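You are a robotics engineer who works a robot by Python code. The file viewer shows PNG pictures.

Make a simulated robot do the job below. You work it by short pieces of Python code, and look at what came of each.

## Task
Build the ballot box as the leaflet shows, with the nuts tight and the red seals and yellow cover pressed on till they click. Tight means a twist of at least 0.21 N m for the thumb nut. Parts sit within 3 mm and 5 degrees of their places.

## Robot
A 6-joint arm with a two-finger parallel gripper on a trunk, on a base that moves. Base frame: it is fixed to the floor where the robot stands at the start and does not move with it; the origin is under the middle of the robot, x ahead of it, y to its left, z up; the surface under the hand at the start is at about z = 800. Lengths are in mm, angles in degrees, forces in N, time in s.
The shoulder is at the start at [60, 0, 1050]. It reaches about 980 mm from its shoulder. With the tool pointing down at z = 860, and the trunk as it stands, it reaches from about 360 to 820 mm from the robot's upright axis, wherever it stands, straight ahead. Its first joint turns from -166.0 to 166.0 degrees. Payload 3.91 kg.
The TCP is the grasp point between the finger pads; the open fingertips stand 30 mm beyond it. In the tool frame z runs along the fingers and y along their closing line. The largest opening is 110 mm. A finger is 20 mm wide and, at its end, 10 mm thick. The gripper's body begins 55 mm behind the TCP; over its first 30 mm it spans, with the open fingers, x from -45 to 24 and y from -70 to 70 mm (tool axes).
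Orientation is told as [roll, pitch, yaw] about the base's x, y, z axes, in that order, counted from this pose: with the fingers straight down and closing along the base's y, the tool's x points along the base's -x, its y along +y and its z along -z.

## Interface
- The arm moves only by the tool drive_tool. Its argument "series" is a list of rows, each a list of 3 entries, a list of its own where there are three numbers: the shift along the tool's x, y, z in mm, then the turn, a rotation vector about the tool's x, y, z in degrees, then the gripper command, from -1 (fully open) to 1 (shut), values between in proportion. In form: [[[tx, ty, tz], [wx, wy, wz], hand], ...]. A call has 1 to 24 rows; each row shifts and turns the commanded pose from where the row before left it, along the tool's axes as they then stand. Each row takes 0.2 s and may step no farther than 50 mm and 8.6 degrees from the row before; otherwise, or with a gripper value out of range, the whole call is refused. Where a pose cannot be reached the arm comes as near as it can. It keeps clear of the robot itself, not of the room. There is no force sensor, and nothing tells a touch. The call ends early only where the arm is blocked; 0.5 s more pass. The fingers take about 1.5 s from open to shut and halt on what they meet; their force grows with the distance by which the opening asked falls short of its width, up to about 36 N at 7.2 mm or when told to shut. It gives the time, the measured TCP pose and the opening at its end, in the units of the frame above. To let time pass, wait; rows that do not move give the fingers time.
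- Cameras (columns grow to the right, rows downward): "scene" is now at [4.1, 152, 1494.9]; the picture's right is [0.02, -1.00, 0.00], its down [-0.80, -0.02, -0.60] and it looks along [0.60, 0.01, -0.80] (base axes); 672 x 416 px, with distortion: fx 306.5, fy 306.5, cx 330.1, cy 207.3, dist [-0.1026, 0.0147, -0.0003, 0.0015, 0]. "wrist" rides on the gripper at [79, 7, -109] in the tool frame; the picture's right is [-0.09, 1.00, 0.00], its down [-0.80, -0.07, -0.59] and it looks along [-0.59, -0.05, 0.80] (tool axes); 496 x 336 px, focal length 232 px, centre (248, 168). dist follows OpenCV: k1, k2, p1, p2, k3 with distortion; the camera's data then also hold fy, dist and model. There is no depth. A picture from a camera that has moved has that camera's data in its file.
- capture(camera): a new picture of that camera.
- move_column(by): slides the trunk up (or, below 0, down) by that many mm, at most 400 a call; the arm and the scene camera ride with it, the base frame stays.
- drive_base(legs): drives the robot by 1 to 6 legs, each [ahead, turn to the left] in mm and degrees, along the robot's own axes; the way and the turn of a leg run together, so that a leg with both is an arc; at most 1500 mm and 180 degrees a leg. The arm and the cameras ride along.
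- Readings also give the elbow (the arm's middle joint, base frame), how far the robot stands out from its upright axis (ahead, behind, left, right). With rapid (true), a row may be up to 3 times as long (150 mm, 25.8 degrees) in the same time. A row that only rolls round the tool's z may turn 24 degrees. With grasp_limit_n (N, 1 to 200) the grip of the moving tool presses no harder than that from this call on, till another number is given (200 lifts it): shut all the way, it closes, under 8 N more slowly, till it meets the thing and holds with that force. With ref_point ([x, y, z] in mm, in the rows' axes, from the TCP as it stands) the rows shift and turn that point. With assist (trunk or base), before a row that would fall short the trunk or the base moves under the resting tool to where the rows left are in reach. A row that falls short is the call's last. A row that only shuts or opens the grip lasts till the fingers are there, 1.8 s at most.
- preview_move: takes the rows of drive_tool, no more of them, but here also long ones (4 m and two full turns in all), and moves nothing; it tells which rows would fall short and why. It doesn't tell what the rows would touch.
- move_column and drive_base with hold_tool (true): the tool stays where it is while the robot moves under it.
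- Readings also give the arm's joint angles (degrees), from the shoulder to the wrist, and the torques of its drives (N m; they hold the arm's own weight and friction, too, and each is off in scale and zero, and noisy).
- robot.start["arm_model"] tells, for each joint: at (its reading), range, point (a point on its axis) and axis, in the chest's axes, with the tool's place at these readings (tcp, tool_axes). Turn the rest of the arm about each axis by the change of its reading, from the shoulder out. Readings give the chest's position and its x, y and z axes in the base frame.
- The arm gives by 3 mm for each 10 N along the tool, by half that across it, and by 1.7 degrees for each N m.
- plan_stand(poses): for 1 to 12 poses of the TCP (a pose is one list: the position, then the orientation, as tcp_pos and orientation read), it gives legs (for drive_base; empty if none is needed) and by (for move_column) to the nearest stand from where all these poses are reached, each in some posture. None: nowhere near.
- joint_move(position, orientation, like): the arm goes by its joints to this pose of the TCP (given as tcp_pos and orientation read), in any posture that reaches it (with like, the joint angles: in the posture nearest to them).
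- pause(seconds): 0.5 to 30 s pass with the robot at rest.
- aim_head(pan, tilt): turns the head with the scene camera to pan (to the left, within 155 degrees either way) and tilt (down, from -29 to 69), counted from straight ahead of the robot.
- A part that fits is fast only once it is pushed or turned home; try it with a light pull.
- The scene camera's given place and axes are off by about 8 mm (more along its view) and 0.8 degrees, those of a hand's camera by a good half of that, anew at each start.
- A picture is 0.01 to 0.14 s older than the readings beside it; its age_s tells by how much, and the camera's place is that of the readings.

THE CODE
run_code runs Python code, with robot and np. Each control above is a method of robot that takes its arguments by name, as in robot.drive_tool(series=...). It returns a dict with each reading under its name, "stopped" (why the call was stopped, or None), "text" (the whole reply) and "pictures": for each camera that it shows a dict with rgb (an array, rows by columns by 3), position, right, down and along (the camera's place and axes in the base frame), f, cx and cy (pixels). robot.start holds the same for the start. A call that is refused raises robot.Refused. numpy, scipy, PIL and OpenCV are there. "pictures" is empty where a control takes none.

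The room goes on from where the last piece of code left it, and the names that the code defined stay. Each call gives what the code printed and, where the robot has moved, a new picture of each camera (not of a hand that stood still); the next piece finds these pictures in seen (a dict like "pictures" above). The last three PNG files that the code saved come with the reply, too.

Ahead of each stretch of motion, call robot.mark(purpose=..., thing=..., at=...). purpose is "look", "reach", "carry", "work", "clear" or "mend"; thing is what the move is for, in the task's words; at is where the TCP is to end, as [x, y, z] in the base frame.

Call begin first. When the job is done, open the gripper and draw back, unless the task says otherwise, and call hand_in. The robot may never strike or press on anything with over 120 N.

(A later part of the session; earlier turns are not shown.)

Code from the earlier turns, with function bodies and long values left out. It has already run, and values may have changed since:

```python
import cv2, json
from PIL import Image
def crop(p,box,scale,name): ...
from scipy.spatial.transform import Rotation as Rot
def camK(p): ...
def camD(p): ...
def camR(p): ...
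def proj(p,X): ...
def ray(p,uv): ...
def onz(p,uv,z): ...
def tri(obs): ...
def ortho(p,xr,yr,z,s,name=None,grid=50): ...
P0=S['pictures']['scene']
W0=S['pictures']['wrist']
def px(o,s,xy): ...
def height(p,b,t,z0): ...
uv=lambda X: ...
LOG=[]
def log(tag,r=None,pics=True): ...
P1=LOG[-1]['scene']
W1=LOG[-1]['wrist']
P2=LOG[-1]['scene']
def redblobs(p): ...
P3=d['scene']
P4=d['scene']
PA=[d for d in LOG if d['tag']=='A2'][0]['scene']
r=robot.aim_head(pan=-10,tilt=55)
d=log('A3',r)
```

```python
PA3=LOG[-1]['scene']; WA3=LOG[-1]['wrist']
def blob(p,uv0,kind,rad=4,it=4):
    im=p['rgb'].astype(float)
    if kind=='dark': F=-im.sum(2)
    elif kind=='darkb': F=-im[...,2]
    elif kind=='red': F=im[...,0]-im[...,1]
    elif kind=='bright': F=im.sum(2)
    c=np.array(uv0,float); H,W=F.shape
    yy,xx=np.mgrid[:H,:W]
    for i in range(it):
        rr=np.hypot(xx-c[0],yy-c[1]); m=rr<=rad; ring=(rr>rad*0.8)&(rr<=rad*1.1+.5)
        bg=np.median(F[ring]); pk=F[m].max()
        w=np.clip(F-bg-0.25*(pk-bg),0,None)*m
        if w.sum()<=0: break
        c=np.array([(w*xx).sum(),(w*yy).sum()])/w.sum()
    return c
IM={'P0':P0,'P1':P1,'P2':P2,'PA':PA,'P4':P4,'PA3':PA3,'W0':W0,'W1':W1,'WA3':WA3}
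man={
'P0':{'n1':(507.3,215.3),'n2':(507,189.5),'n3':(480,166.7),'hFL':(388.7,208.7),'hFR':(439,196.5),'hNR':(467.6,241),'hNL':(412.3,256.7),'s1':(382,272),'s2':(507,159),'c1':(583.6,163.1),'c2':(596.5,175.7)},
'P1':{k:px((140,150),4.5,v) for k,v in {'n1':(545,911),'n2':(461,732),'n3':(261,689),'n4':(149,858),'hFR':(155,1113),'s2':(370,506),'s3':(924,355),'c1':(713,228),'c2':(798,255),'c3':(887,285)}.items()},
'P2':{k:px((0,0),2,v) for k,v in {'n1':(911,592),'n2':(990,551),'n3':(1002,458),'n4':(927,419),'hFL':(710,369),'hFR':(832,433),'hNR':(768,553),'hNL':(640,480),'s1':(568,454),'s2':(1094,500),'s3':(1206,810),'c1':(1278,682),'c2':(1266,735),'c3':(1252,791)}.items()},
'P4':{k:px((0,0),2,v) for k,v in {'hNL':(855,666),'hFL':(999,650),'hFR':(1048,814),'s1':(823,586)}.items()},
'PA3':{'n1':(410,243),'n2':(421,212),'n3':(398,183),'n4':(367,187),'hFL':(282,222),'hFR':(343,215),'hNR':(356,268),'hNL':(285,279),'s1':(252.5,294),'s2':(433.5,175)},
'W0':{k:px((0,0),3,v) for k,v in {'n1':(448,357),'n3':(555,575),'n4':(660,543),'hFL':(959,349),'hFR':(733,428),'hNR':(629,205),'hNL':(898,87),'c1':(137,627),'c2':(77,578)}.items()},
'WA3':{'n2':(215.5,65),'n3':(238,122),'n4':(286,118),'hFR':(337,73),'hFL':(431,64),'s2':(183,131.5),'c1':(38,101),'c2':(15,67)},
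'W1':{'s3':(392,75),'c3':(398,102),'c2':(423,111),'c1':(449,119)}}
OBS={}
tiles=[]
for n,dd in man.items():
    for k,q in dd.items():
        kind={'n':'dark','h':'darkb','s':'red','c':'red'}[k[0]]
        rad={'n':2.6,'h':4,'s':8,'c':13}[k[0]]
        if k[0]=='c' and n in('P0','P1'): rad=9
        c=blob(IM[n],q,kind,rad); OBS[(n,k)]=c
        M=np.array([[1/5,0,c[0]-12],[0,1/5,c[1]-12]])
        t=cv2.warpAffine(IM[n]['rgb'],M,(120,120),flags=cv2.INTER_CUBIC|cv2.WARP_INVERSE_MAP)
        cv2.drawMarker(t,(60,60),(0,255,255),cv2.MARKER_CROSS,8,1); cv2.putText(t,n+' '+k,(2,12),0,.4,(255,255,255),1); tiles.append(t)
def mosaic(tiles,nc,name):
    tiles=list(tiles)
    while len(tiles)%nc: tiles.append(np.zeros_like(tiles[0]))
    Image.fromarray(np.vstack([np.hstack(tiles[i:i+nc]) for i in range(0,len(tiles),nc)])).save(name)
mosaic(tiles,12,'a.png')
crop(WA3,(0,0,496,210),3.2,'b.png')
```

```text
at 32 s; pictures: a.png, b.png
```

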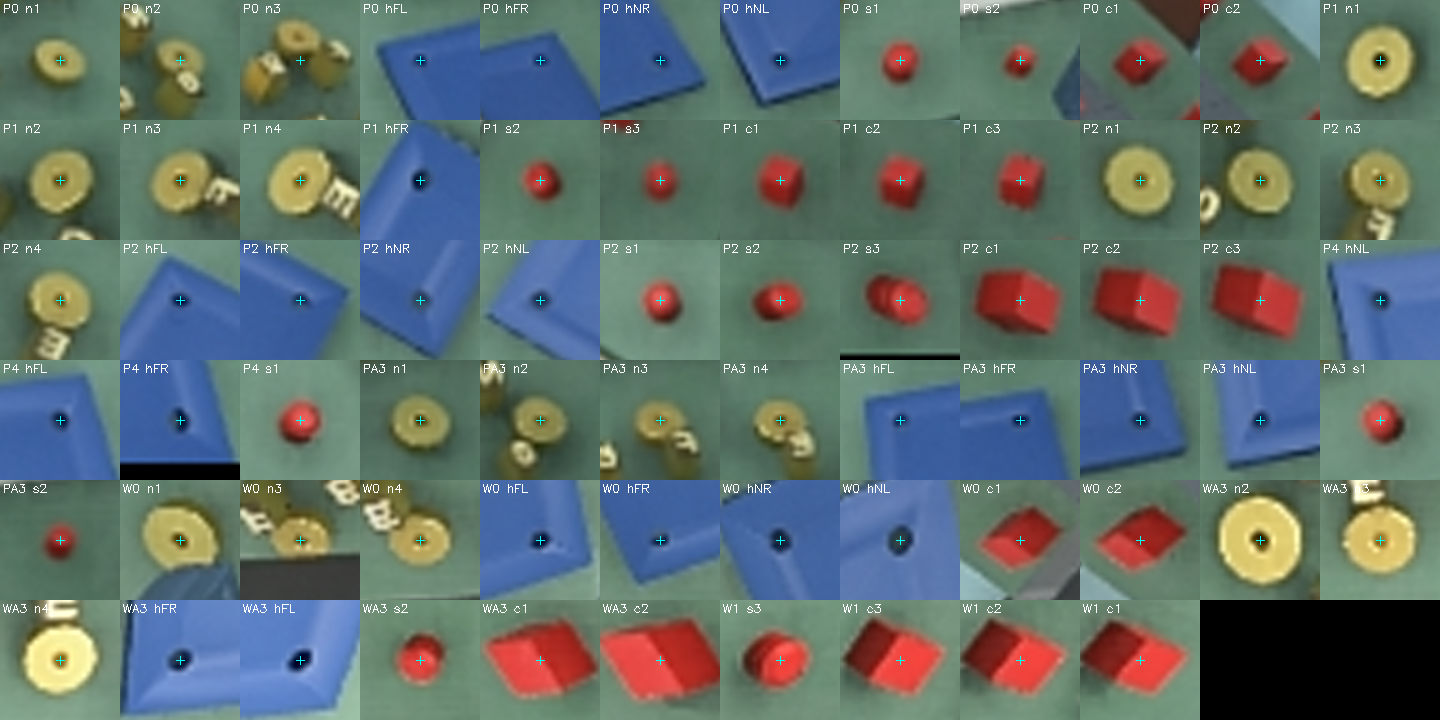

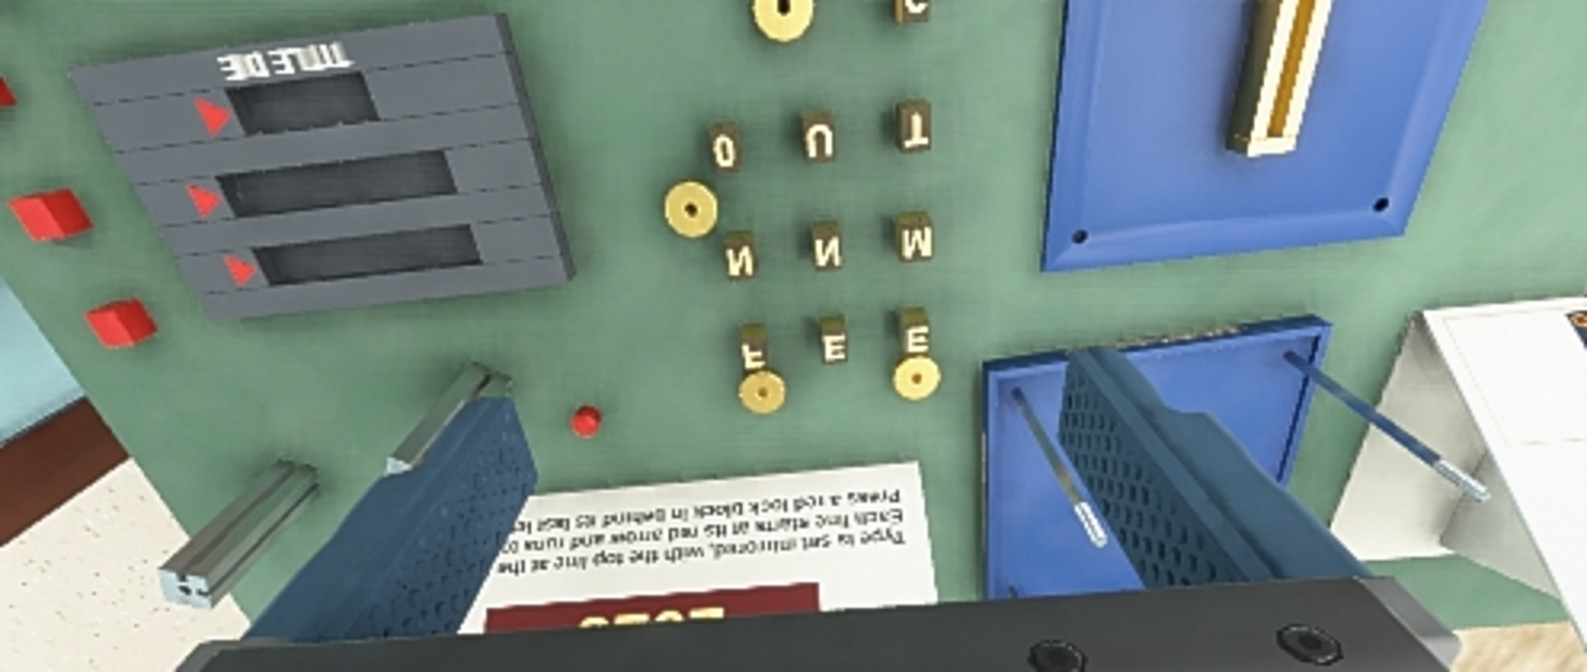

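```python
from scipy.optimize import least_squares
del OBS[('P0','n3')]
CAL={'scene':np.zeros(6),'wrist':np.zeros(6)}
def corr(p,m,e=None):
    R=camR(p); q=dict(p)
    pos=np.array(p['position'])+R.T@m[:3]
    R2=(R.T@Rot.from_rotvec(np.radians(m[3:6])).as_matrix())
    if e is not None:
        pos=pos+e[:3]; R2=Rot.from_rotvec(np.radians(e[3:6])).as_matrix()@R2
    q['position']=pos; q['right'],q['down'],q['along']=R2.T
    return q
isw=lambda p:p['rgb'].shape[1]==496
def cal(p): return corr(p,CAL['wrist' if isw(p) else 'scene'])
def BA(OBS,IM,extra=None,sp=0.8,sr=0.1,verbose=True,sig=None):
    ims=sorted({n for n,k in OBS}); pts=sorted({k for n,k in OBS if sum(1 for a,b in OBS if b==k)>1})
    X0=[tri([(cal(IM[n]),q) for (n,kk),q in OBS.items() if kk==k])[0] for k in pts]
    x0=np.r_[CAL['scene'],CAL['wrist'],np.zeros(6*len(ims)),np.ravel(X0)]
    per={n:[(pts.index(k),q,k) for (nn,k),q in OBS.items() if nn==n and k in pts] for n in ims}
    def sg(k): 
        if sig and k in sig: return sig[k]
        return 0.8 if k[0] in 'sc' else 0.3
    def f(x,out=False):
        E=x[12:12+6*len(ims)].reshape(-1,6); X=x[12+6*len(ims):].reshape(-1,3); res=[];o={}
        for i,n in enumerate(ims):
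            if not per[n]: continue
            q=corr(IM[n],x[6:12] if isw(IM[n]) else x[:6],E[i])
            d=proj(q,X[[a[0] for a in per[n]]])-np.array([a[1] for a in per[n]])
            res.append((d/np.array([[sg(a[2])] for a in per[n]])).ravel()); o[n]={a[2]:dd.round(1).tolist() for a,dd in zip(per[n],d)}
        if out: return o
        res+= [x[:3]/7,x[3:6]/0.7,x[6:9]/4,x[9:12]/0.45,(E[:,:3]/sp).ravel(),(E[:,3:]/sr).ravel()]
        if extra: res.append(np.array(extra(dict(zip(pts,X)),x[6:12])))
        return np.concatenate(res)
    s=least_squares(f,x0,loss='soft_l1',f_scale=2)
    x=s.x; CAL['scene']=x[:6].copy(); CAL['wrist']=x[6:12].copy()
    E=dict(zip(ims,x[12:12+6*len(ims)].reshape(-1,6))); X=dict(zip(pts,x[12+6*len(ims):].reshape(-1,3)))
    cov=np.linalg.inv(s.jac.T@s.jac); sd=np.sqrt(np.diag(cov))
    print('cost',s.cost,'n',len(s.fun)); print('scene',x[:6].round(2),sd[:6].round(2)); print('wrist',x[6:12].round(2),sd[6:12].round(2))
    if verbose:
        for n,o in f(x,True).items(): print(n,E[n].round(2),{k:v for k,v in o.items() if np.hypot(*v)>0.7})
        for i,k in enumerate(pts): print(k,X[k].round(1),sd[12+6*len(ims)+3*i:][:3].round(1))
    return X,E
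X,E=BA(OBS,IM)
def Rtool(o): return Rot.from_euler('xyz',o,degrees=True).as_matrix()@np.diag([-1.,1,-1])
for d in LOG:
    r=d['r'];w=d['wrist'];R=Rtool(r['orientation'])
    print(d['tag'],(R.T@(w['position']-np.array(r['tcp_pos']))).round(1),(camR(w)@R).round(3).ravel())
```

```text
cost 8.244627532236226 n 198
scene [-2.69 -1.4   4.52  0.84 -0.68  0.7 ] [1.81 2.68 3.19 0.16 0.16 0.15]
wrist [ 1.46  4.54  1.99  0.05  0.09 -0.19] [1.68 2.73 2.97 0.25 0.19 0.15]
P0 [-0.07 -0.18 -0.05 -0.06  0.01  0.03] {}
P1 [ 0.1  -0.04  0.2   0.   -0.04 -0.02] {}
P2 [-0.04 -0.02 -0.12 -0.01  0.01 -0.02] {}
P4 [-0.18 -0.01 -0.1  -0.01  0.04  0.01] {}
PA3 [-0.   -0.03  0.04 -0.01 -0.01 -0.01] {}
W0 [ 0.2   0.25  0.04  0.03 -0.01  0.04] {}
W1 [-0.21  0.08 -0.19  0.01  0.04  0.01] {}
WA3 [ 0.19 -0.04  0.18  0.01 -0.02 -0.04] {}
c1 [ 733.9 -670.6  816.5] [2.6 2.5 4.2]
c2 [ 676.8 -687.9  816.5] [2.5 2.4 4.1]
c3 [ 619.2 -705.1  816.9] [2.7 2.4 4.6]
hFL [537.   13.  809.6] [1.6 1.5 3.8]
hFR [ 583.6 -139.5  809.5] [1.5 1.4 3.8]
hNL [384.3 -33.1 809.5] [1.2 1.1 3.9]
hNR [ 430.4 -185.6  810.2] [1.2 1.2 4. ]
n1 [ 512.2 -319.2  815.5] [1.4 1.4 4. ]
n2 [ 608.9 -351.5  814.6] [1.7 1.6 4.1]
n3 [ 705.4 -296.4  816.3] [2.  1.7 4.2]
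n4 [ 678.8 -205.9  815.1] [1.8 1.7 4.1]
s1 [342.8  46.9 810.4] [1.8 1.7 5.3]
s2 [ 750.1 -403.8  810.5] [4.1 2.5 6.3]
s3 [ 570.3 -679.9  811.8] [2.4 2.2 4.5]
start [  79.2    4.8 -108.5] [-0.088  0.996 -0.002 -0.8   -0.072 -0.595 -0.593 -0.051  0.804]
A [  79.9    6.9 -109.6] [-0.087  0.996 -0.001 -0.8   -0.071 -0.597 -0.594 -0.051  0.803]
lookleft [  79.7    6.9 -109.9] [-0.087  0.996 -0.001 -0.8   -0.071 -0.595 -0.593 -0.051  0.804]
A2 [  78.8    7.6 -107.5] [-0.089  0.996 -0.002 -0.8   -0.072 -0.596 -0.594 -0.051  0.803]
backR [  78.8    7.6 -107.6] [-0.089  0.996 -0.002 -0.8   -0.072 -0.596 -0.594 -0.051  0.803]
backL [  78.8    7.6 -107.6] [-0.089  0.996 -0.002 -0.8   -0.072 -0.596 -0.594 -0.051  0.803]
A3 [  79.6    8.2 -108.6] [-0.087  0.996 -0.001 -0.8   -0.071 -0.596 -0.594 -0.051  0.803]
at 32 s; pictures: none, as the robot has not moved
```

```python
def mount():
    T=[];Rs=[];last=None
    for d in LOG:
        if not d.get('r') or 'wrist' not in d: continue
        r=d['r'];w=d['wrist']
        if last is not None and np.allclose(r['tcp_pos'],last,atol=.25): continue
        last=r['tcp_pos'];R=Rtool(r['orientation'])
        T.append(R.T@(w['position']-np.array(r['tcp_pos'])));Rs.append(camR(w)@R)
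    return np.mean(T,0),Rot.from_matrix(Rs).mean().as_matrix(),np.std(T,0),len(T)
TC,RC,_,_=mount(); print(TC,RC)
def toolpose(w):
    R=camR(w).T@RC
    return np.array(w['position'])-R@TC,R
def incam(w):
    p,R=toolpose(w); q=cal(w)
    q['position']=R.T@(q['position']-p)
    for k in('right','down','along'): q[k]=R.T@q[k]
    return q
def view(p,box,s,name=None,lines=(),pts=(),grid=0,gain=None):
    x0,y0,x1,y1=box
    M=np.array([[1/s,0,x0],[0,1/s,y0]])
    src=p['rgb']
    if gain: src=np.clip(255*(src/255.)**gain,0,255).astype(np.uint8)
    im=cv2.warpAffine(src,M,(int((x1-x0)*s),int((y1-y0)*s)),flags=cv2.INTER_CUBIC|cv2.WARP_INVERSE_MAP)
    f=lambda q:tuple(int(round(a*16)) for a in ((q[0]-x0)*s,(q[1]-y0)*s))
    for L in lines:
        Q=proj(p,L)
        for a,b in zip(Q[:-1],Q[1:]): cv2.line(im,f(a),f(b),(255,0,255),1,cv2.LINE_AA,4)
    for X_ in pts:
        q=proj(p,X_)[0] if len(X_)==3 else X_
        cv2.circle(im,f(q),32,(0,255,255),1,cv2.LINE_AA,4)
    if grid:
        for x in range(int(np.ceil(x0/grid)*grid),int(x1),grid):
            cv2.line(im,(int((x-x0)*s),0),(int((x-x0)*s),8),(255,255,0));cv2.putText(im,str(x),(int((x-x0)*s)-12,20),0,.4,(255,255,0),1)
        for y in range(int(np.ceil(y0/grid)*grid),int(y1),grid):
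            cv2.line(im,(0,int((y-y0)*s)),(8,int((y-y0)*s)),(255,255,0));cv2.putText(im,str(y),(10,int((y-y0)*s)+4),0,.4,(255,255,0),1)
    if name: Image.fromarray(im).save(name)
    return im
def fingers(g):
    return [np.array([[10,s*g/2,-20],[10,s*g/2,30],[-10,s*g/2,30],[-10,s*g/2,-20]]) for s in(-1,1)]
q=incam(W1)
a=view(q,(90,105,190,205),8,lines=fingers(109.9),grid=10,gain=.6);b=view(q,(315,95,415,195),8,lines=fingers(109.9),grid=10,gain=.6)
Image.fromarray(np.hstack([a,b])).save('a.png')
view(WA3,(295,90,496,195),8,'b.png',grid=10)
view(PA3,(260,100,370,215),10,'c.png',grid=10)
```

```text
[  79.38724623    6.88490188 -108.58237764] [[-0.08784774  0.99613291 -0.00141123]
 [-0.79988622 -0.07138519 -0.59589109]
 [-0.59368747 -0.05121886  0.80306402]]
at 32 s; pictures: a.png, b.png, c.png
```

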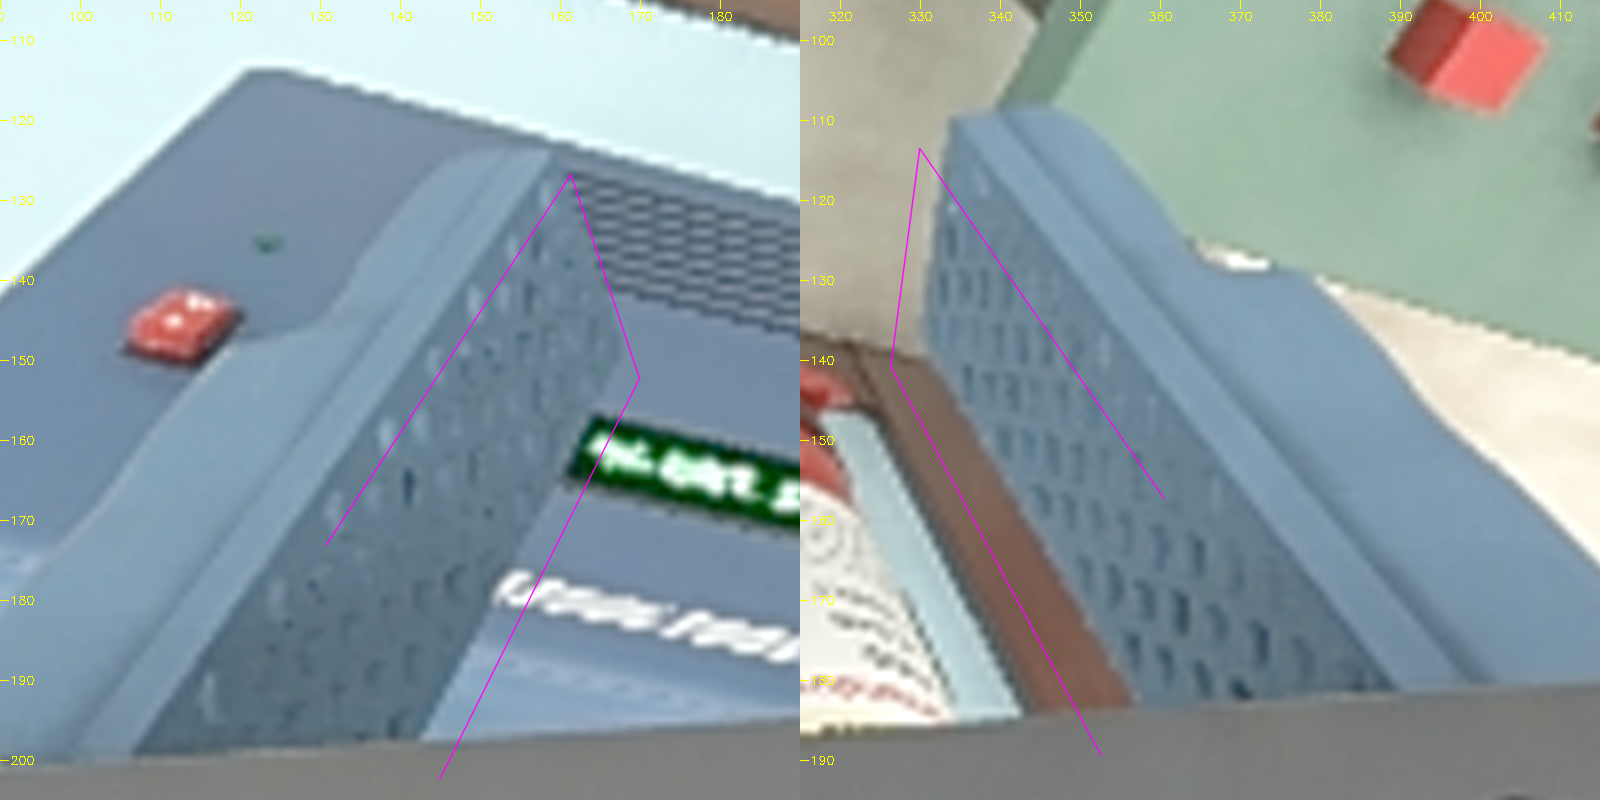

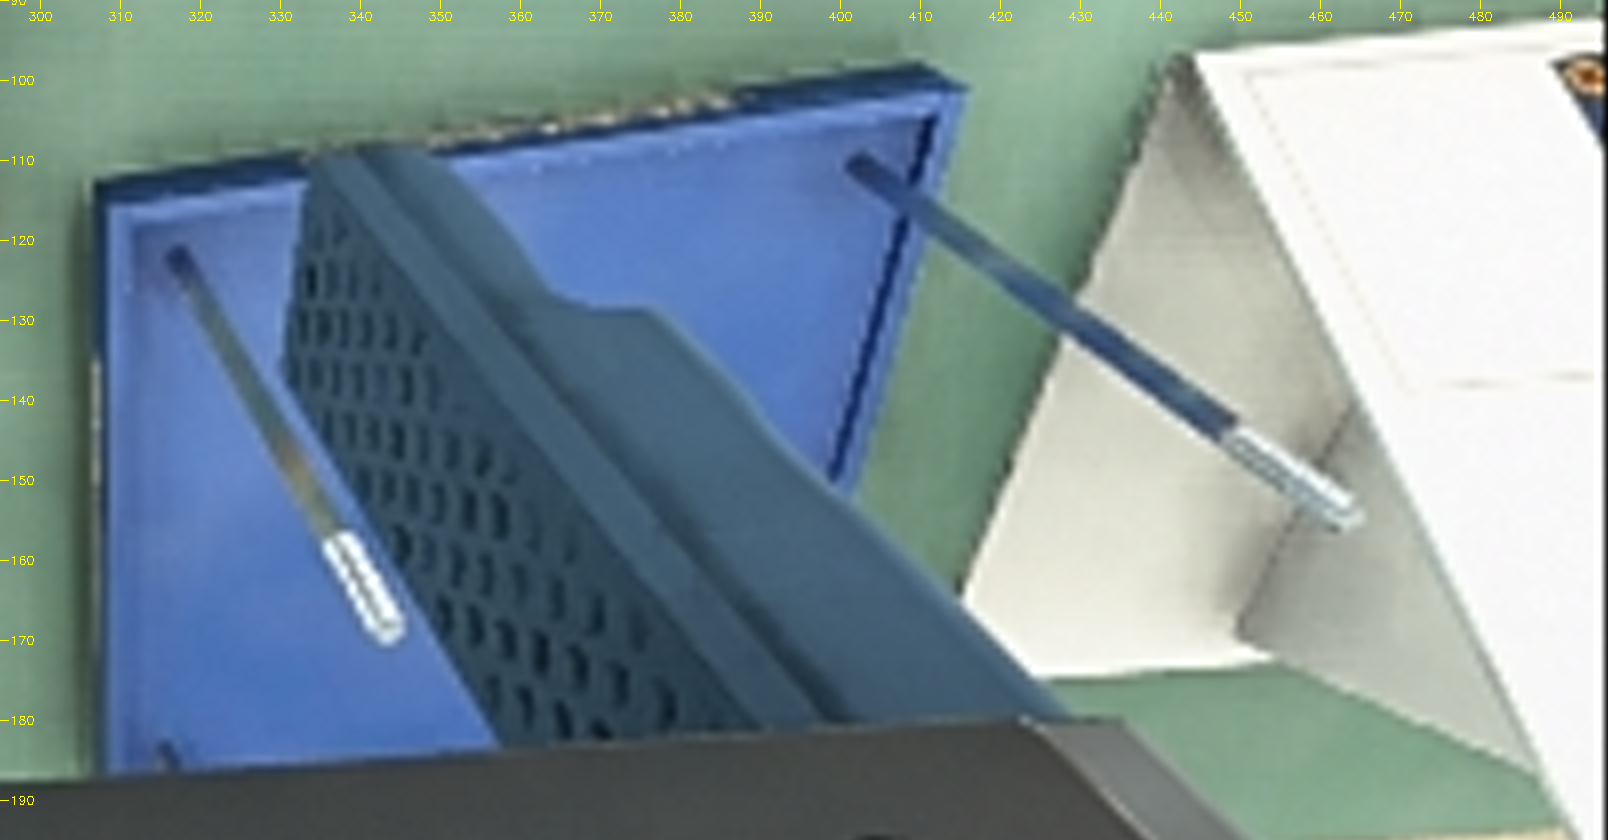

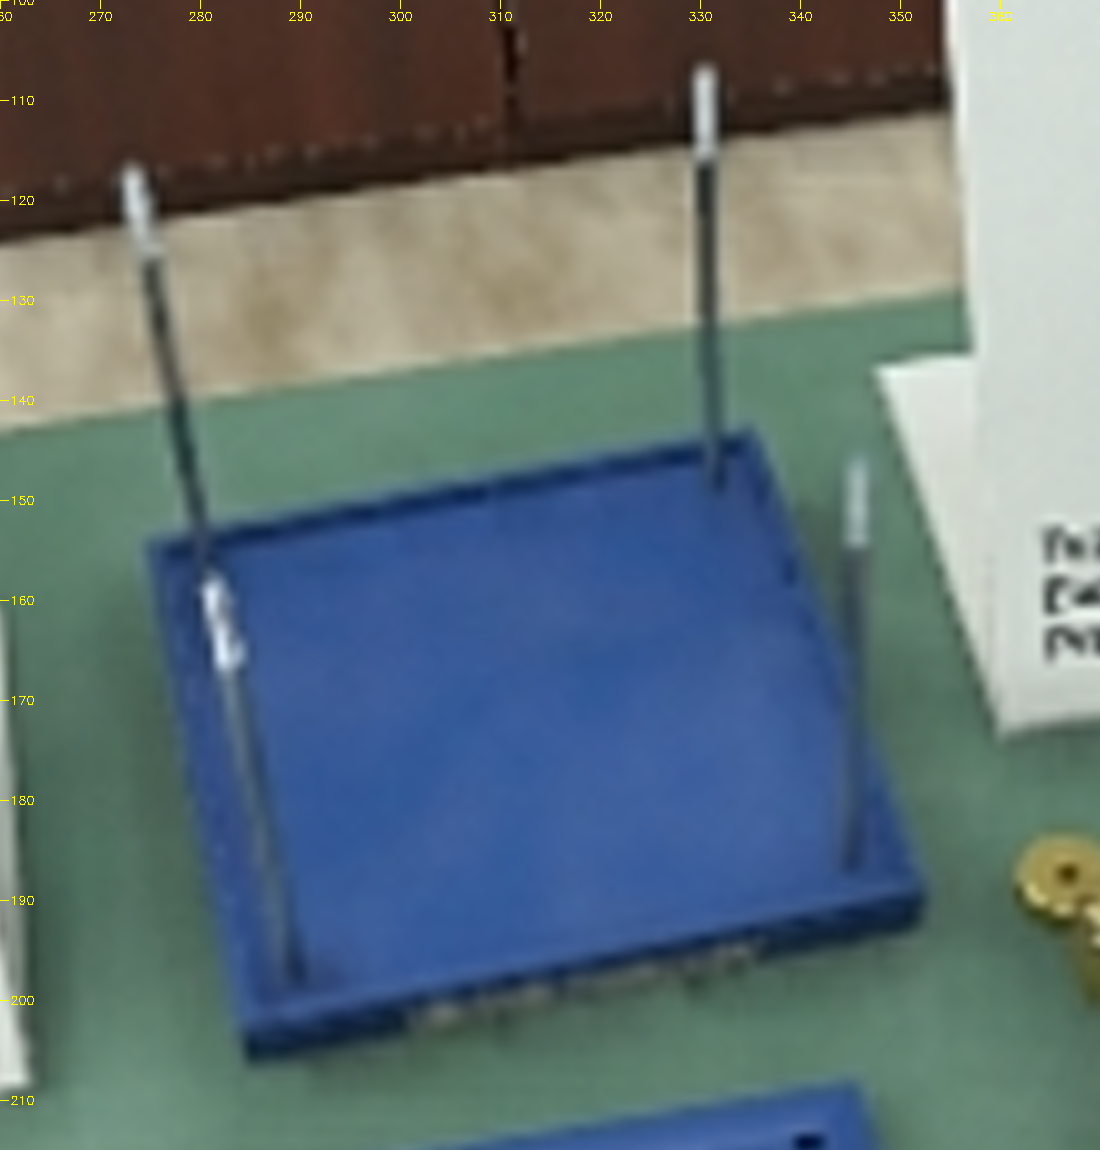

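```python
FING=[([10,-55,30],(158.6,123.7)),([-10,-55,30],(167.8,149.3)),([10,55,30],(333.8,109.7)),([-10,55,30],(330.3,136.5))]
def toolcam(m):
    p={'position':TC,'right':RC[0],'down':RC[1],'along':RC[2],'f':232.4,'cx':248.,'cy':168.}
    return corr(p,m)
def extra(X,m):
    q=toolcam(m); r=list(((proj(q,[a for a,b in FING])-np.array([b for a,b in FING]))/0.6).ravel())
    hs=[k for k in('hFL','hFR','hNR','hNL') if k in X]
    r+=[(X[k][2]-X[hs[0]][2])/0.3 for k in hs[1:]]
    return r
# thread starts (t), rod tips (e), rod feet (f)
def add(n,dd):
    for k,q in dd.items(): OBS[(n,k)]=np.array(q,float)
add('WA3',{'tNR':(337.2,157.6),'eNR':(343.4,168.6),'fNR':(317.2,122.2),'tNL':(448.8,144.6),'eNL':(463.2,154.3),'fNL':(402.3,110.6)})
add('PA3',{'tFL':(274.9,125.4),'eFL':(273.3,117),'tFR':(330.6,115.6),'eFR':(330.4,107),'fFR':(331.7,148.3),'tNR':(345.6,154.6),'eNR':(345.8,146.3),'fNR':(345.2,186.3),'tNL':(283.1,166.3),'eNL':(281.3,158.3),'fNL':(289.7,198)})
add('P2',{k:np.array([330,60])+(np.array(v)+.5)/6-.5 for k,v in {'tFL':(530,140),'eFL':(547,85),'fFL':(465,345),'tFR':(933,299),'eFR':(965,249),'fFR':(810,492),'tNR':(801,635),'eNR':(832,591),'fNR':(682,792),'tNL':(365,441),'eNL':(376,393),'fNL':(314,620)}.items()})
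SIG={a+b:0.5 for a in'tef' for b in('FL','FR','NL','NR')}
X,E=BA(OBS,IM,extra,sp=0.4,sr=0.05,sig=SIG)
print(proj(toolcam(CAL['wrist']),[a for a,b in FING])-np.array([b for a,b in FING]))
view(PA3,(440,120,525,195),12,'a.png',grid=10)
view(WA3,(40,105,180,200),9,'b.png',grid=10)
t=[view(P1,(222,208,252,258),14,grid=10),view(P1,(236,164,266,214),14,grid=10),view(P2,(585,245,615,295),14,grid=10)]
mosaic(t,3,'c.png')
```

```text
cost 22.811271957981404 n 265
scene [-1.26 -1.73  7.74  0.73 -0.74  0.79] [1.38 1.74 1.03 0.12 0.11 0.08]
wrist [ 1.08  7.09  7.36  0.51  0.06 -0.19] [0.45 0.45 0.56 0.13 0.13 0.08]
P0 [ 0.02 -0.04  0.03 -0.02 -0.01  0.01] {}
P1 [ 0.15  0.03  0.05  0.   -0.03  0.  ] {}
P2 [ 0.12 -0.01 -0.07 -0.01 -0.01  0.01] {'fNL': [-0.1, 0.9]}
P4 [ 0.   -0.19 -0.07 -0.04  0.01 -0.01] {}
PA3 [ 0.02 -0.04  0.04  0.   -0.01 -0.01] {}
W0 [-0.11  0.49  0.21  0.04 -0.01  0.03] {}
W1 [-0.12 -0.   -0.11 -0.    0.03  0.  ] {}
WA3 [-0.08 -0.19 -0.08 -0.01  0.01 -0.02] {}
c1 [ 736.3 -672.6  810.2] [1.7 1.5 1.7]
c2 [ 679.  -690.   810.5] [1.6 1.5 1.7]
c3 [ 620.9 -707.1  811.6] [2.  1.5 2.5]
eFL [762.9  54.6 977.2] [8.4 4.  7.8]
eFR [817.8 -92.  975.9] [10.4  2.2  8.9]
eNL [623.    6.5 967.6] [1.1 1.3 1.5]
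eNR [ 676.7 -143.7  967.1] [1.5 1.2 2. ]
fFR [832.5 -91.  809. ] [11.2  2.3 12.3]
fNL [623.3   6.5 813.2] [1.5 1.7 2.5]
fNR [ 675.8 -144.9  815.1] [1.9 1.3 3.1]
hFL [538.4  12.8 805.4] [0.8 0.8 1.2]
hFR [ 585.  -139.8  805.4] [0.8 0.7 1.2]
hNL [385.7 -33.2 805.4] [0.6 0.6 1.2]
hNR [ 431.9 -186.1  805.4] [0.7 0.6 1.2]
n1 [ 513.6 -319.9  810.7] [0.9 0.7 1.7]
n2 [ 610.6 -352.3  809.2] [1.  0.8 1.9]
n3 [ 707.3 -297.1  810.8] [1.4 0.9 2. ]
n4 [ 680.4 -206.3  810.2] [1.2 0.9 1.8]
s1 [344.   46.9 807.2] [1.4 1.4 4. ]
s2 [ 752.  -404.7  805. ] [3.7 1.8 5. ]
s3 [ 571.8 -681.8  806.6] [1.8 1.3 2.4]
tFL [767.1  56.4 945.6] [8.5 4.  8.4]
tFR [826.9 -90.6 940.3] [10.7  2.2  9.6]
tNL [623.5   6.2 940.2] [1.1 1.4 1.7]
tNR [ 676.5 -144.1  939.3] [1.6 1.2 2.2]
[[ 0.36659156 -0.49472341]
 [ 0.13988896  0.54993139]
 [-0.14940008 -0.45240477]
 [-0.60231292  1.38850305]]
at 32 s; pictures: a.png, b.png, c.png
```

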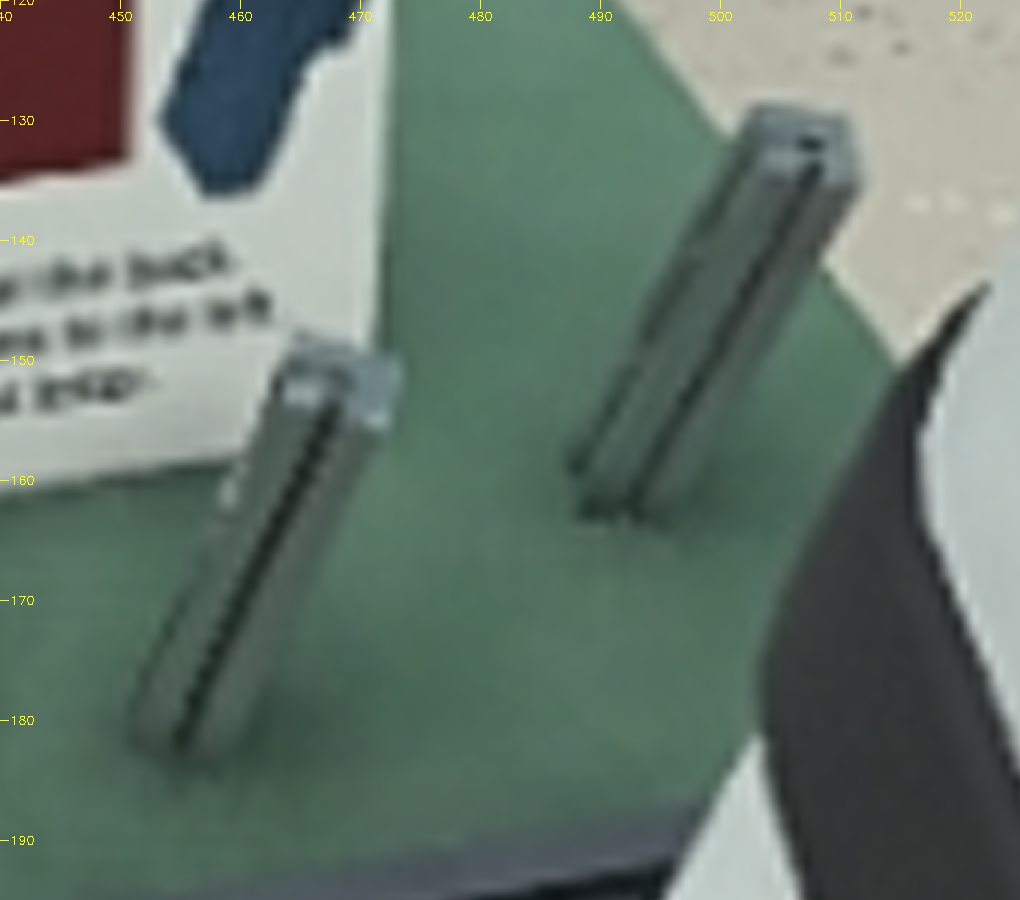

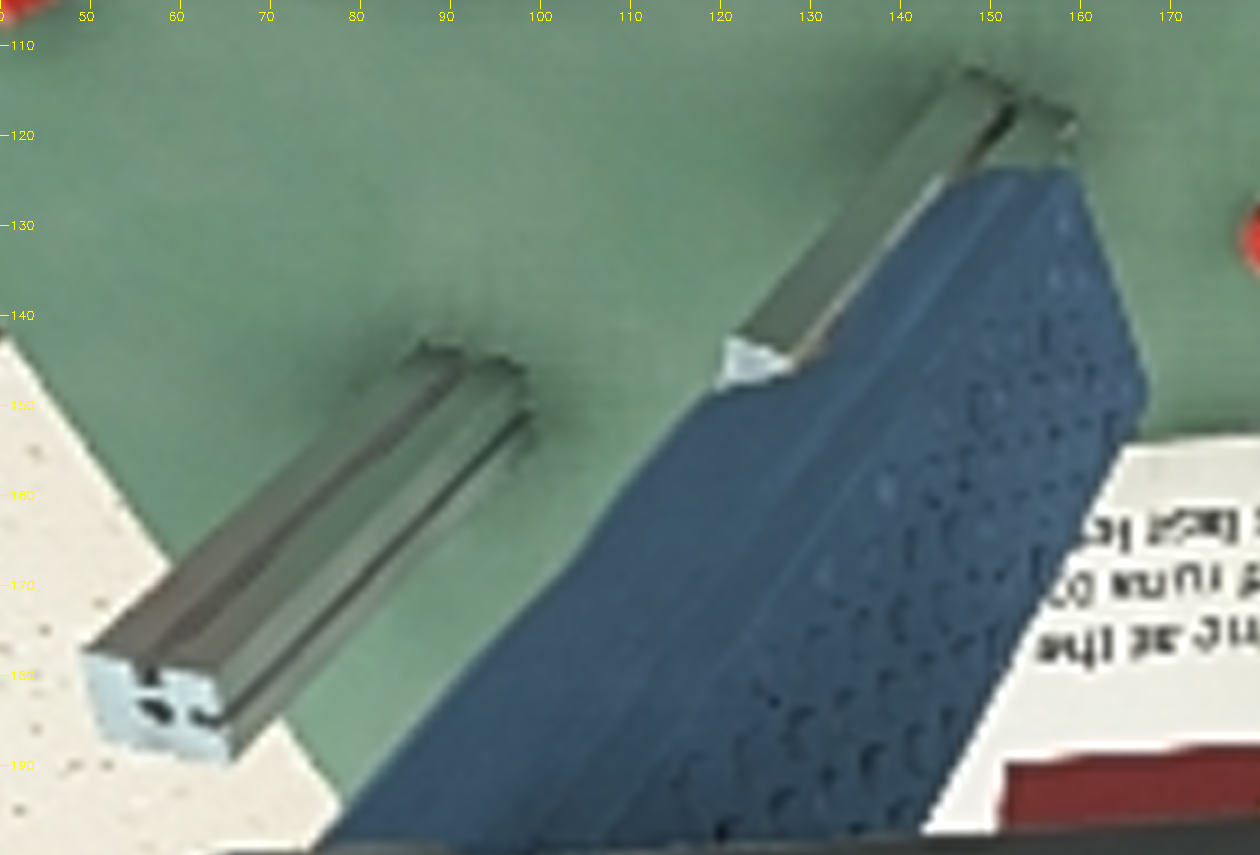

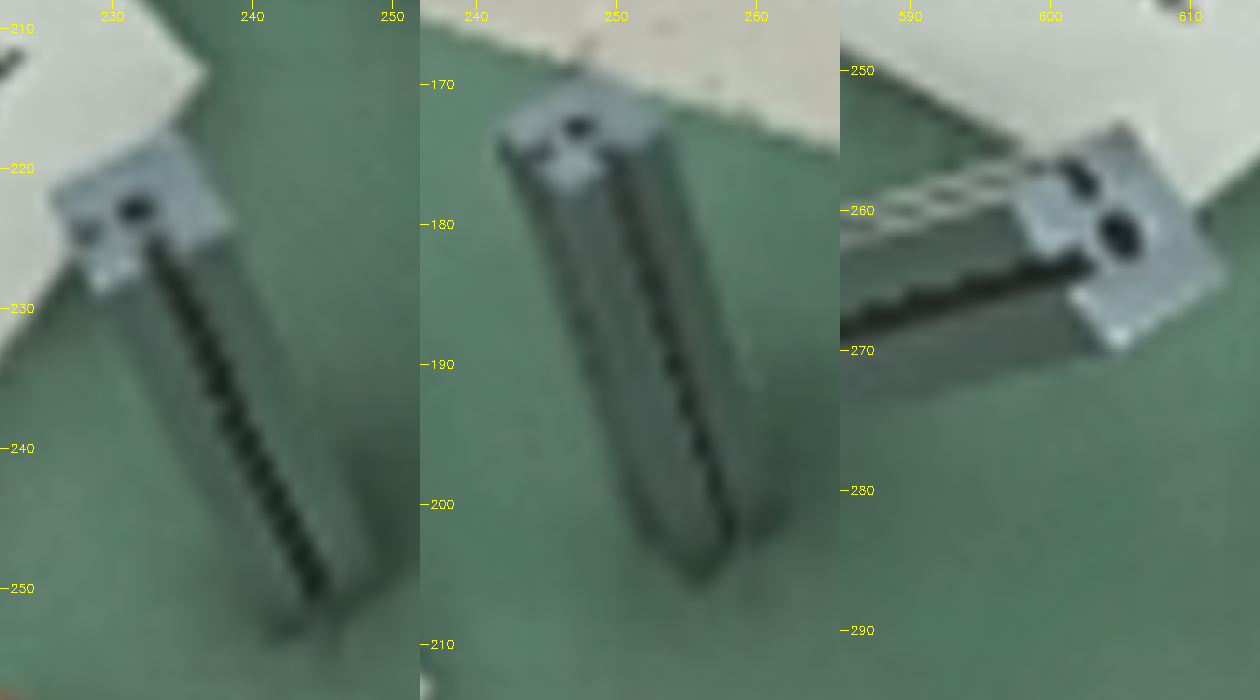

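```python
def T(*a):
    X_,e=tri([(cal(IM[n]),np.array(q,float)) for n,q in a]); return X_,e
def show(nm,*a):
    X_,e=T(*a); print(nm,X_.round(1),'uv',uv(X_),np.array(e).tolist()); return X_
sTL=show('signTL',('P0',(441,79)),('P2',(536,93.5)),('P1',(54,266)),('PA3',(354.5,85)))
sBL=show('signBL',('P0',(442,160)),('P2',(472.5,189.5)),('P1',(152,330)),('PA3',(360,173.5)),('WA3',(286.5,144.5)))
lTR=show('leafTR',('P0',(353.5,89)),('P2',(396,31.5)),('PA3',(243,97)))
lBR=show('leafBR',('P0',(365,196)),('P2',(352,156)),('PA3',(263,209)),('WA3',(444,97)))
R1=show('R1',('WA3',(57.4,183.9)),('PA3',(507.4,132)),('P1',(247.3,173)),('P0',(567.3,117.6)))
R2=show('R2',('P2',(604.9,261.7)),('PA3',(467.5,151.7)),('P1',(231.6,222.9)))
print('R2 corners',onz(cal(P2),[(596.8,259.2),(605.3,253.7),(612.8,264.5),(604.6,270.3)],920).round(1), onz(cal(P1),[(225.3,221.7),(234,217.5),(238.5,224),(229,229)],920).round(1))
print('R1 corners',onz(cal(WA3),[(49,177.2),(63.8,179.8),(65.7,189.8),(51.5,187.3)],920).round(1))
for k in('NL','NR'): print(k,uv(X['t'+k]))
for k in('FL','FR'):
    for n in('P2','PA3'): print(k,onz(cal(IM[n]),OBS[(n,'t'+k)],939.7).round(1),uv(onz(cal(IM[n]),OBS[(n,'t'+k)],939.7)[0]))
def boxl(lo,hi):
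    c=lambda i,j,k:[(lo,hi)[i][0],(lo,hi)[j][1],(lo,hi)[k][2]]
    L=[[c(0,0,k),c(1,0,k),c(1,1,k),c(0,1,k),c(0,0,k)] for k in(0,1)]+[[c(i,j,0),c(i,j,1)] for i in(0,1) for j in(0,1)]
    return [np.array(l,float) for l in L]
p,R=toolpose(WA3)
L=[l@R.T+p for l in boxl((-45,-70,-85),(24,70,-55))+fingers(110)]
a=view(cal(PA3),(385,20,505,150),7,lines=L,pts=[cal(WA3)['position']])
b=view(cal(PA3),(385,20,505,150),7)
mosaic([a,b],2,'a.png')
```

```text
signTL [ 862.4 -151.4 1017.2] uv (783, -392) [[0.5, 0.8], [0.0, 0.0], [-1.3, -1.1], [-0.6, 0.3]]
signBL [ 744.5 -185.2  798.1] uv (660, -391) [[0.6, 0.5], [-1.3, -1.0], [0.1, -0.6], [0.0, -0.5], [-0.5, -0.2]]
leafTR [ 734.   115.6 1058.6] uv (736, -99) [[0.4, 0.3], [1.4, 1.1], [-1.9, -0.5]]
leafBR [587.4  76.4 802.2] uv (585, -95) [[0.1, 0.0], [-0.6, 0.5], [-0.1, -0.5], [-0.5, 0.4]]
R1 [ 840.4 -601.3  912.4] uv (633, -817) [[-0.2, -0.6], [-0.2, -0.1], [-0.1, -0.3], [-0.0, 0.0]]
R2 [ 744.2 -469.4  912.5] uv (579, -663) [[-0.5, -0.3], [0.5, 0.0], [-0.2, -0.0]]
R2 corners [[ 730.  -451.9  920. ]
 [ 753.3 -459.3  920. ]
 [ 745.9 -481.8  920. ]
 [ 722.9 -475.   920. ]] [[ 752.5 -460.3  920. ]
 [ 745.8 -481.2  920. ]
 [ 722.9 -476.   920. ]
 [ 729.4 -452.9  920. ]]
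R1 corners [[ 820.7 -604.7  920. ]
 [ 822.  -581.1  920. ]
 [ 846.  -583.8  920. ]
 [ 844.5 -607.2  920. ]]
NL (599, -173)
NR (607, -332)
FL [[772.2  59.1 939.7]] (757, -164)
FL [[774.   59.2 939.7]] (759, -165)
FR [[827.2 -90.5 939.7]] (767, -323)
FR [[827.4 -90.5 939.7]] (767, -323)
at 32 s; pictures: a.png
```

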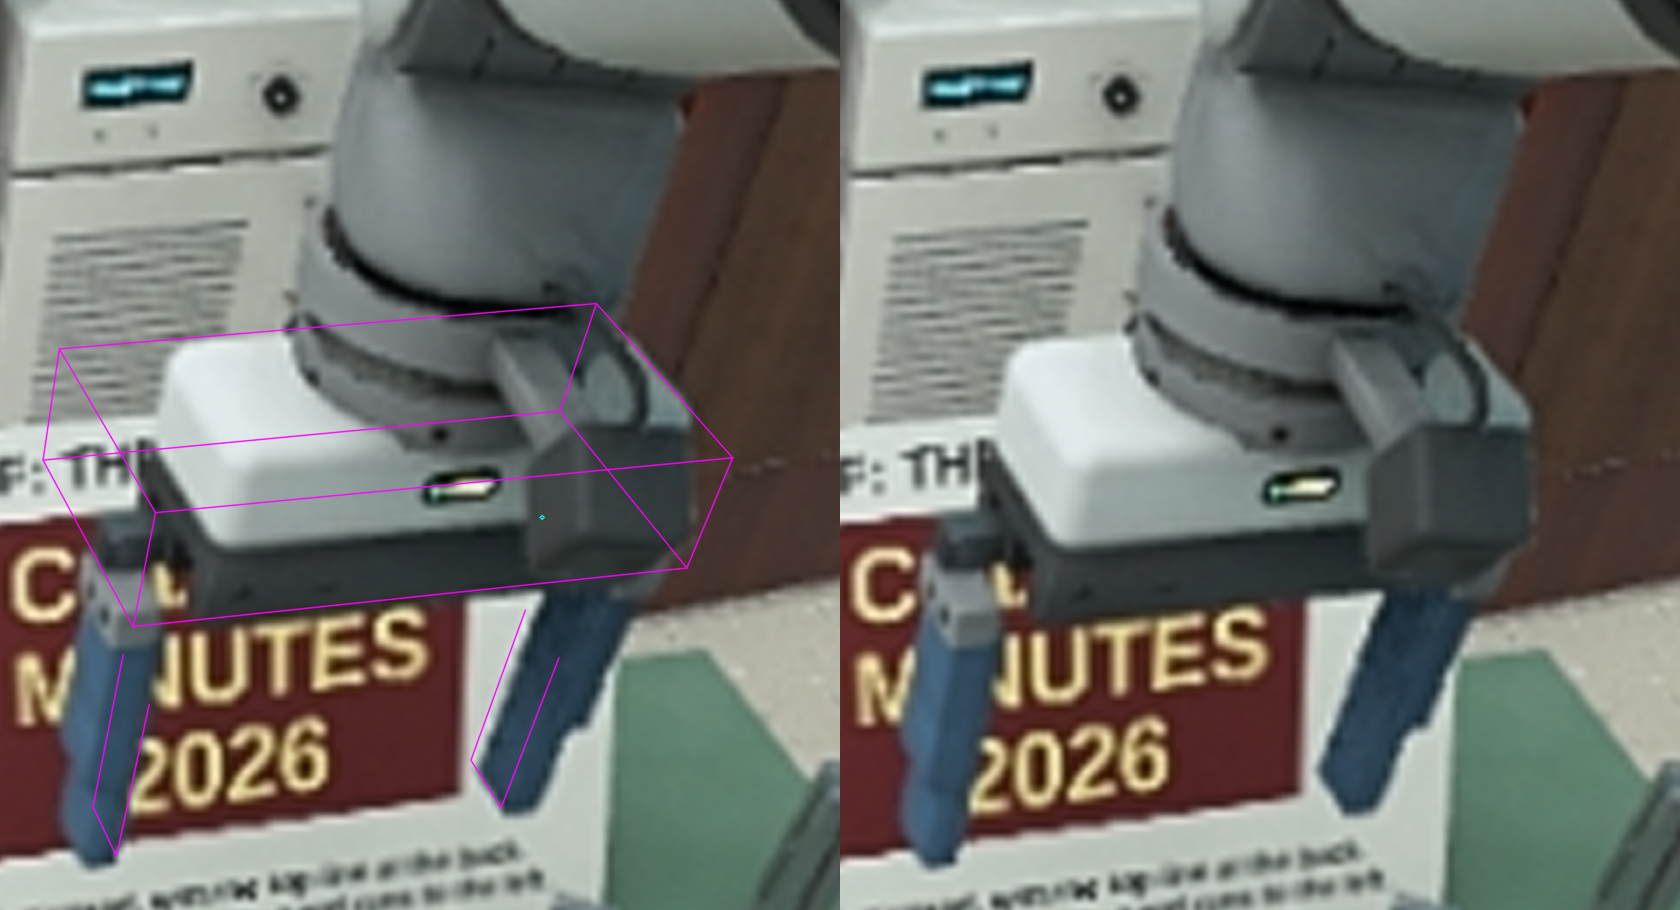

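```python
from scipy.spatial.transform import Slerp
def Ryaw(g): return Rtool([0,0,g])
def ori(R): return Rot.from_matrix(R@np.diag([-1.,1,-1])).as_euler('xyz',degrees=True)
ST={}
def sync(w):
    p,R=toolpose(w); ST['p']=p.copy(); ST['R']=R.copy()
sync(WA3); ST['h']=-1.
H=lambda gap: float(np.clip(1-gap/55,-1,1))
def path(wps,blend=35):
    # wps: list of (pos,R); returns dense samples with rounded corners
    P=[np.array(w[0],float) for w in wps]; RV=[np.zeros(3)]
    R0=wps[0][1]
    for a,b in zip(wps[:-1],wps[1:]):
        RV.append(RV[-1]+(b[2] if len(b)>2 else np.degrees(Rot.from_matrix(b[1]@a[1].T).as_rotvec())))
    Q=[np.r_[p,r] for p,r in zip(P,RV)]; out=[Q[0]]
    for i in range(1,len(Q)-1):
        la=np.linalg.norm((Q[i]-Q[i-1])[:3]); lb=np.linalg.norm((Q[i+1]-Q[i])[:3])
        a=Q[i]+(Q[i-1]-Q[i])*min(blend/max(la,1e-6),.5); b=Q[i]+(Q[i+1]-Q[i])*min(blend/max(lb,1e-6),.5)
        for t in np.linspace(0,1,12): out.append((1-t)**2*a+2*t*(1-t)*Q[i]+t*t*b)
    out.append(Q[-1]); return np.array(out),R0
def mkrows(wps,hand=None,v=42,w=8,blend=35,hspan=(0,1),nmin=1,hold=0):
    wps=[(ST['p'],ST['R'])]+wps
    Q,R0=path(wps,blend); dQ=np.diff(Q,axis=0)
    cost=np.maximum(np.linalg.norm(dQ[:,:3],axis=1)/v,np.linalg.norm(dQ[:,3:],axis=1)/w)+1e-9
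    s=np.r_[0,np.cumsum(cost)]; tot=s[-1]
    n=max(nmin,int(np.ceil(tot+ (1.0 if tot>1.5 else 0))))
    wt=np.ones(n)
    if n>=3: wt[0]=wt[-1]=0.5
    while n>=3 and tot/wt.sum()>1.0+1e-6: n+=1; wt=np.ones(n); wt[0]=wt[-1]=.5
    ss=np.cumsum(wt)/wt.sum()*tot
    rows=[];p=ST['p'].copy();R=ST['R'].copy();h0=ST['h'];h1=h0 if hand is None else hand
    Rend=wps[-1][1]; fix=Rot.from_matrix(Rend@(Rot.from_rotvec(np.radians(Q[-1,3:])).as_matrix()@R0).T).as_rotvec()
    for i,x in enumerate(ss):
        q=np.array([np.interp(x,s,Q[:,j]) for j in range(6)])
        Rn=Rot.from_rotvec(fix*x/tot).as_matrix()@Rot.from_rotvec(np.radians(q[3:])).as_matrix()@R0
        f=np.clip(((i+1)/n-hspan[0])/(hspan[1]-hspan[0]),0,1)
        rows.append([(R.T@(q[:3]-p)).round(3).tolist(),np.degrees(Rot.from_matrix(R.T@Rn).as_rotvec()).round(4).tolist(),round(float(h0+(h1-h0)*f),4)])
        p,R=q[:3],Rn
    rows+=[[[0,0,0],[0,0,0],h1]]*hold
    return rows
def run(rows,tag,pics=True,**kw):
    for i in range(0,len(rows),24):
        ch=rows[i:i+24]
        r=robot.drive_tool(series=ch,**kw)
        for t,w_,h in ch:
            ST['p']=ST['p']+ST['R']@np.array(t,float); ST['R']=ST['R']@Rot.from_rotvec(np.radians(w_)).as_matrix(); ST['h']=h
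        if r['stopped']: print('STOPPED',r['stopped']); break
    d={'tag':tag,'r':{k:v for k,v in r.items() if k not in('pictures','text')}}
    pc=r.get('pictures') or {}
    for c in('scene','wrist'): d[c]=robot.capture(camera=c)['pictures'][c]
    d['cmd']=(ST['p'].copy(),ST['R'].copy()); LOG.append(d); IM[tag+'w']=d['wrist']; IM[tag+'s']=d['scene']
    p,R=toolpose(d['wrist']); ST['m']=p; ST['mR']=R
    print(tag,'t',r['t'],'tcp',p.round(2),ori(R).round(2),'err',(p-ST['p']).round(2),(ori(R)-ori(ST['R'])).round(2),'read',r['tcp_pos'],'gap',r['finger_gap'])
    print('   q',r['joint angles'],'tau',r['joint torques'],'chestz',r['chest position'][2])
    return d
def check(rows):
    # merge into <=24 rows for preview
    if len(rows)>24:
        out=[]
        for i in range(0,len(rows),2):
            p=np.zeros(3);R=np.eye(3)
            for t,w_,h in rows[i:i+2]: p=p+R@np.array(t,float);R=R@Rot.from_rotvec(np.radians(w_)).as_matrix()
            out.append([p.tolist(),np.degrees(Rot.from_matrix(R).as_rotvec()).tolist(),h])
        return check(out)
    t=robot.preview_move(series=rows)['text']; ok='every row is in reach' in t
    if not ok: print('PREVIEW',t)
    return ok
def go(wps,tag,hand=None,kw={},**k):
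    wps=[(np.array(w[0],float),Ryaw(w[1]) if np.isscalar(w[1]) else w[1])+tuple(w[2:]) for w in wps]
    rows=mkrows(wps,hand,**k)
    if not check(rows): return None
    return run(rows,tag,**kw)
show('R1 corner',('WA3',(63.8,179.8)),('P1',(246.3,177.7)),('PA3',(503.5,135.5)))
robot.mark(purpose='reach',thing='corner post',at=[741,-468,920])
d=go([([690,-430,1080],-8),([741,-468,1000],-16.2)],'a1',hand=H(56),blend=60)
view(cal(d['wrist']),(130,30,370,200),6,'a.png',grid=10)
```

```text
R1 corner [ 835.2 -592.4  904.5] uv (631, -807) [[0.7, -0.7], [0.3, -0.1], [0.0, -0.5]]
a1 t 33.8 tcp [ 738.93 -466.53 1000.65] [ -0.     0.19 -16.25] err [-2.07  1.47  0.65] [-0.    0.19 -0.05] read [741.0, -467.8, 1000.6] gap 56.0
   q [34.6, 29.7, 0.0, 93.9, 0.1, 56.5, -2.5] tau [0.91, -19.76, 0.08, -7.16, 0.04, 0.1, -0.08] chestz 1049.7
at 34 s; pictures: scene, wrist, a.png
```

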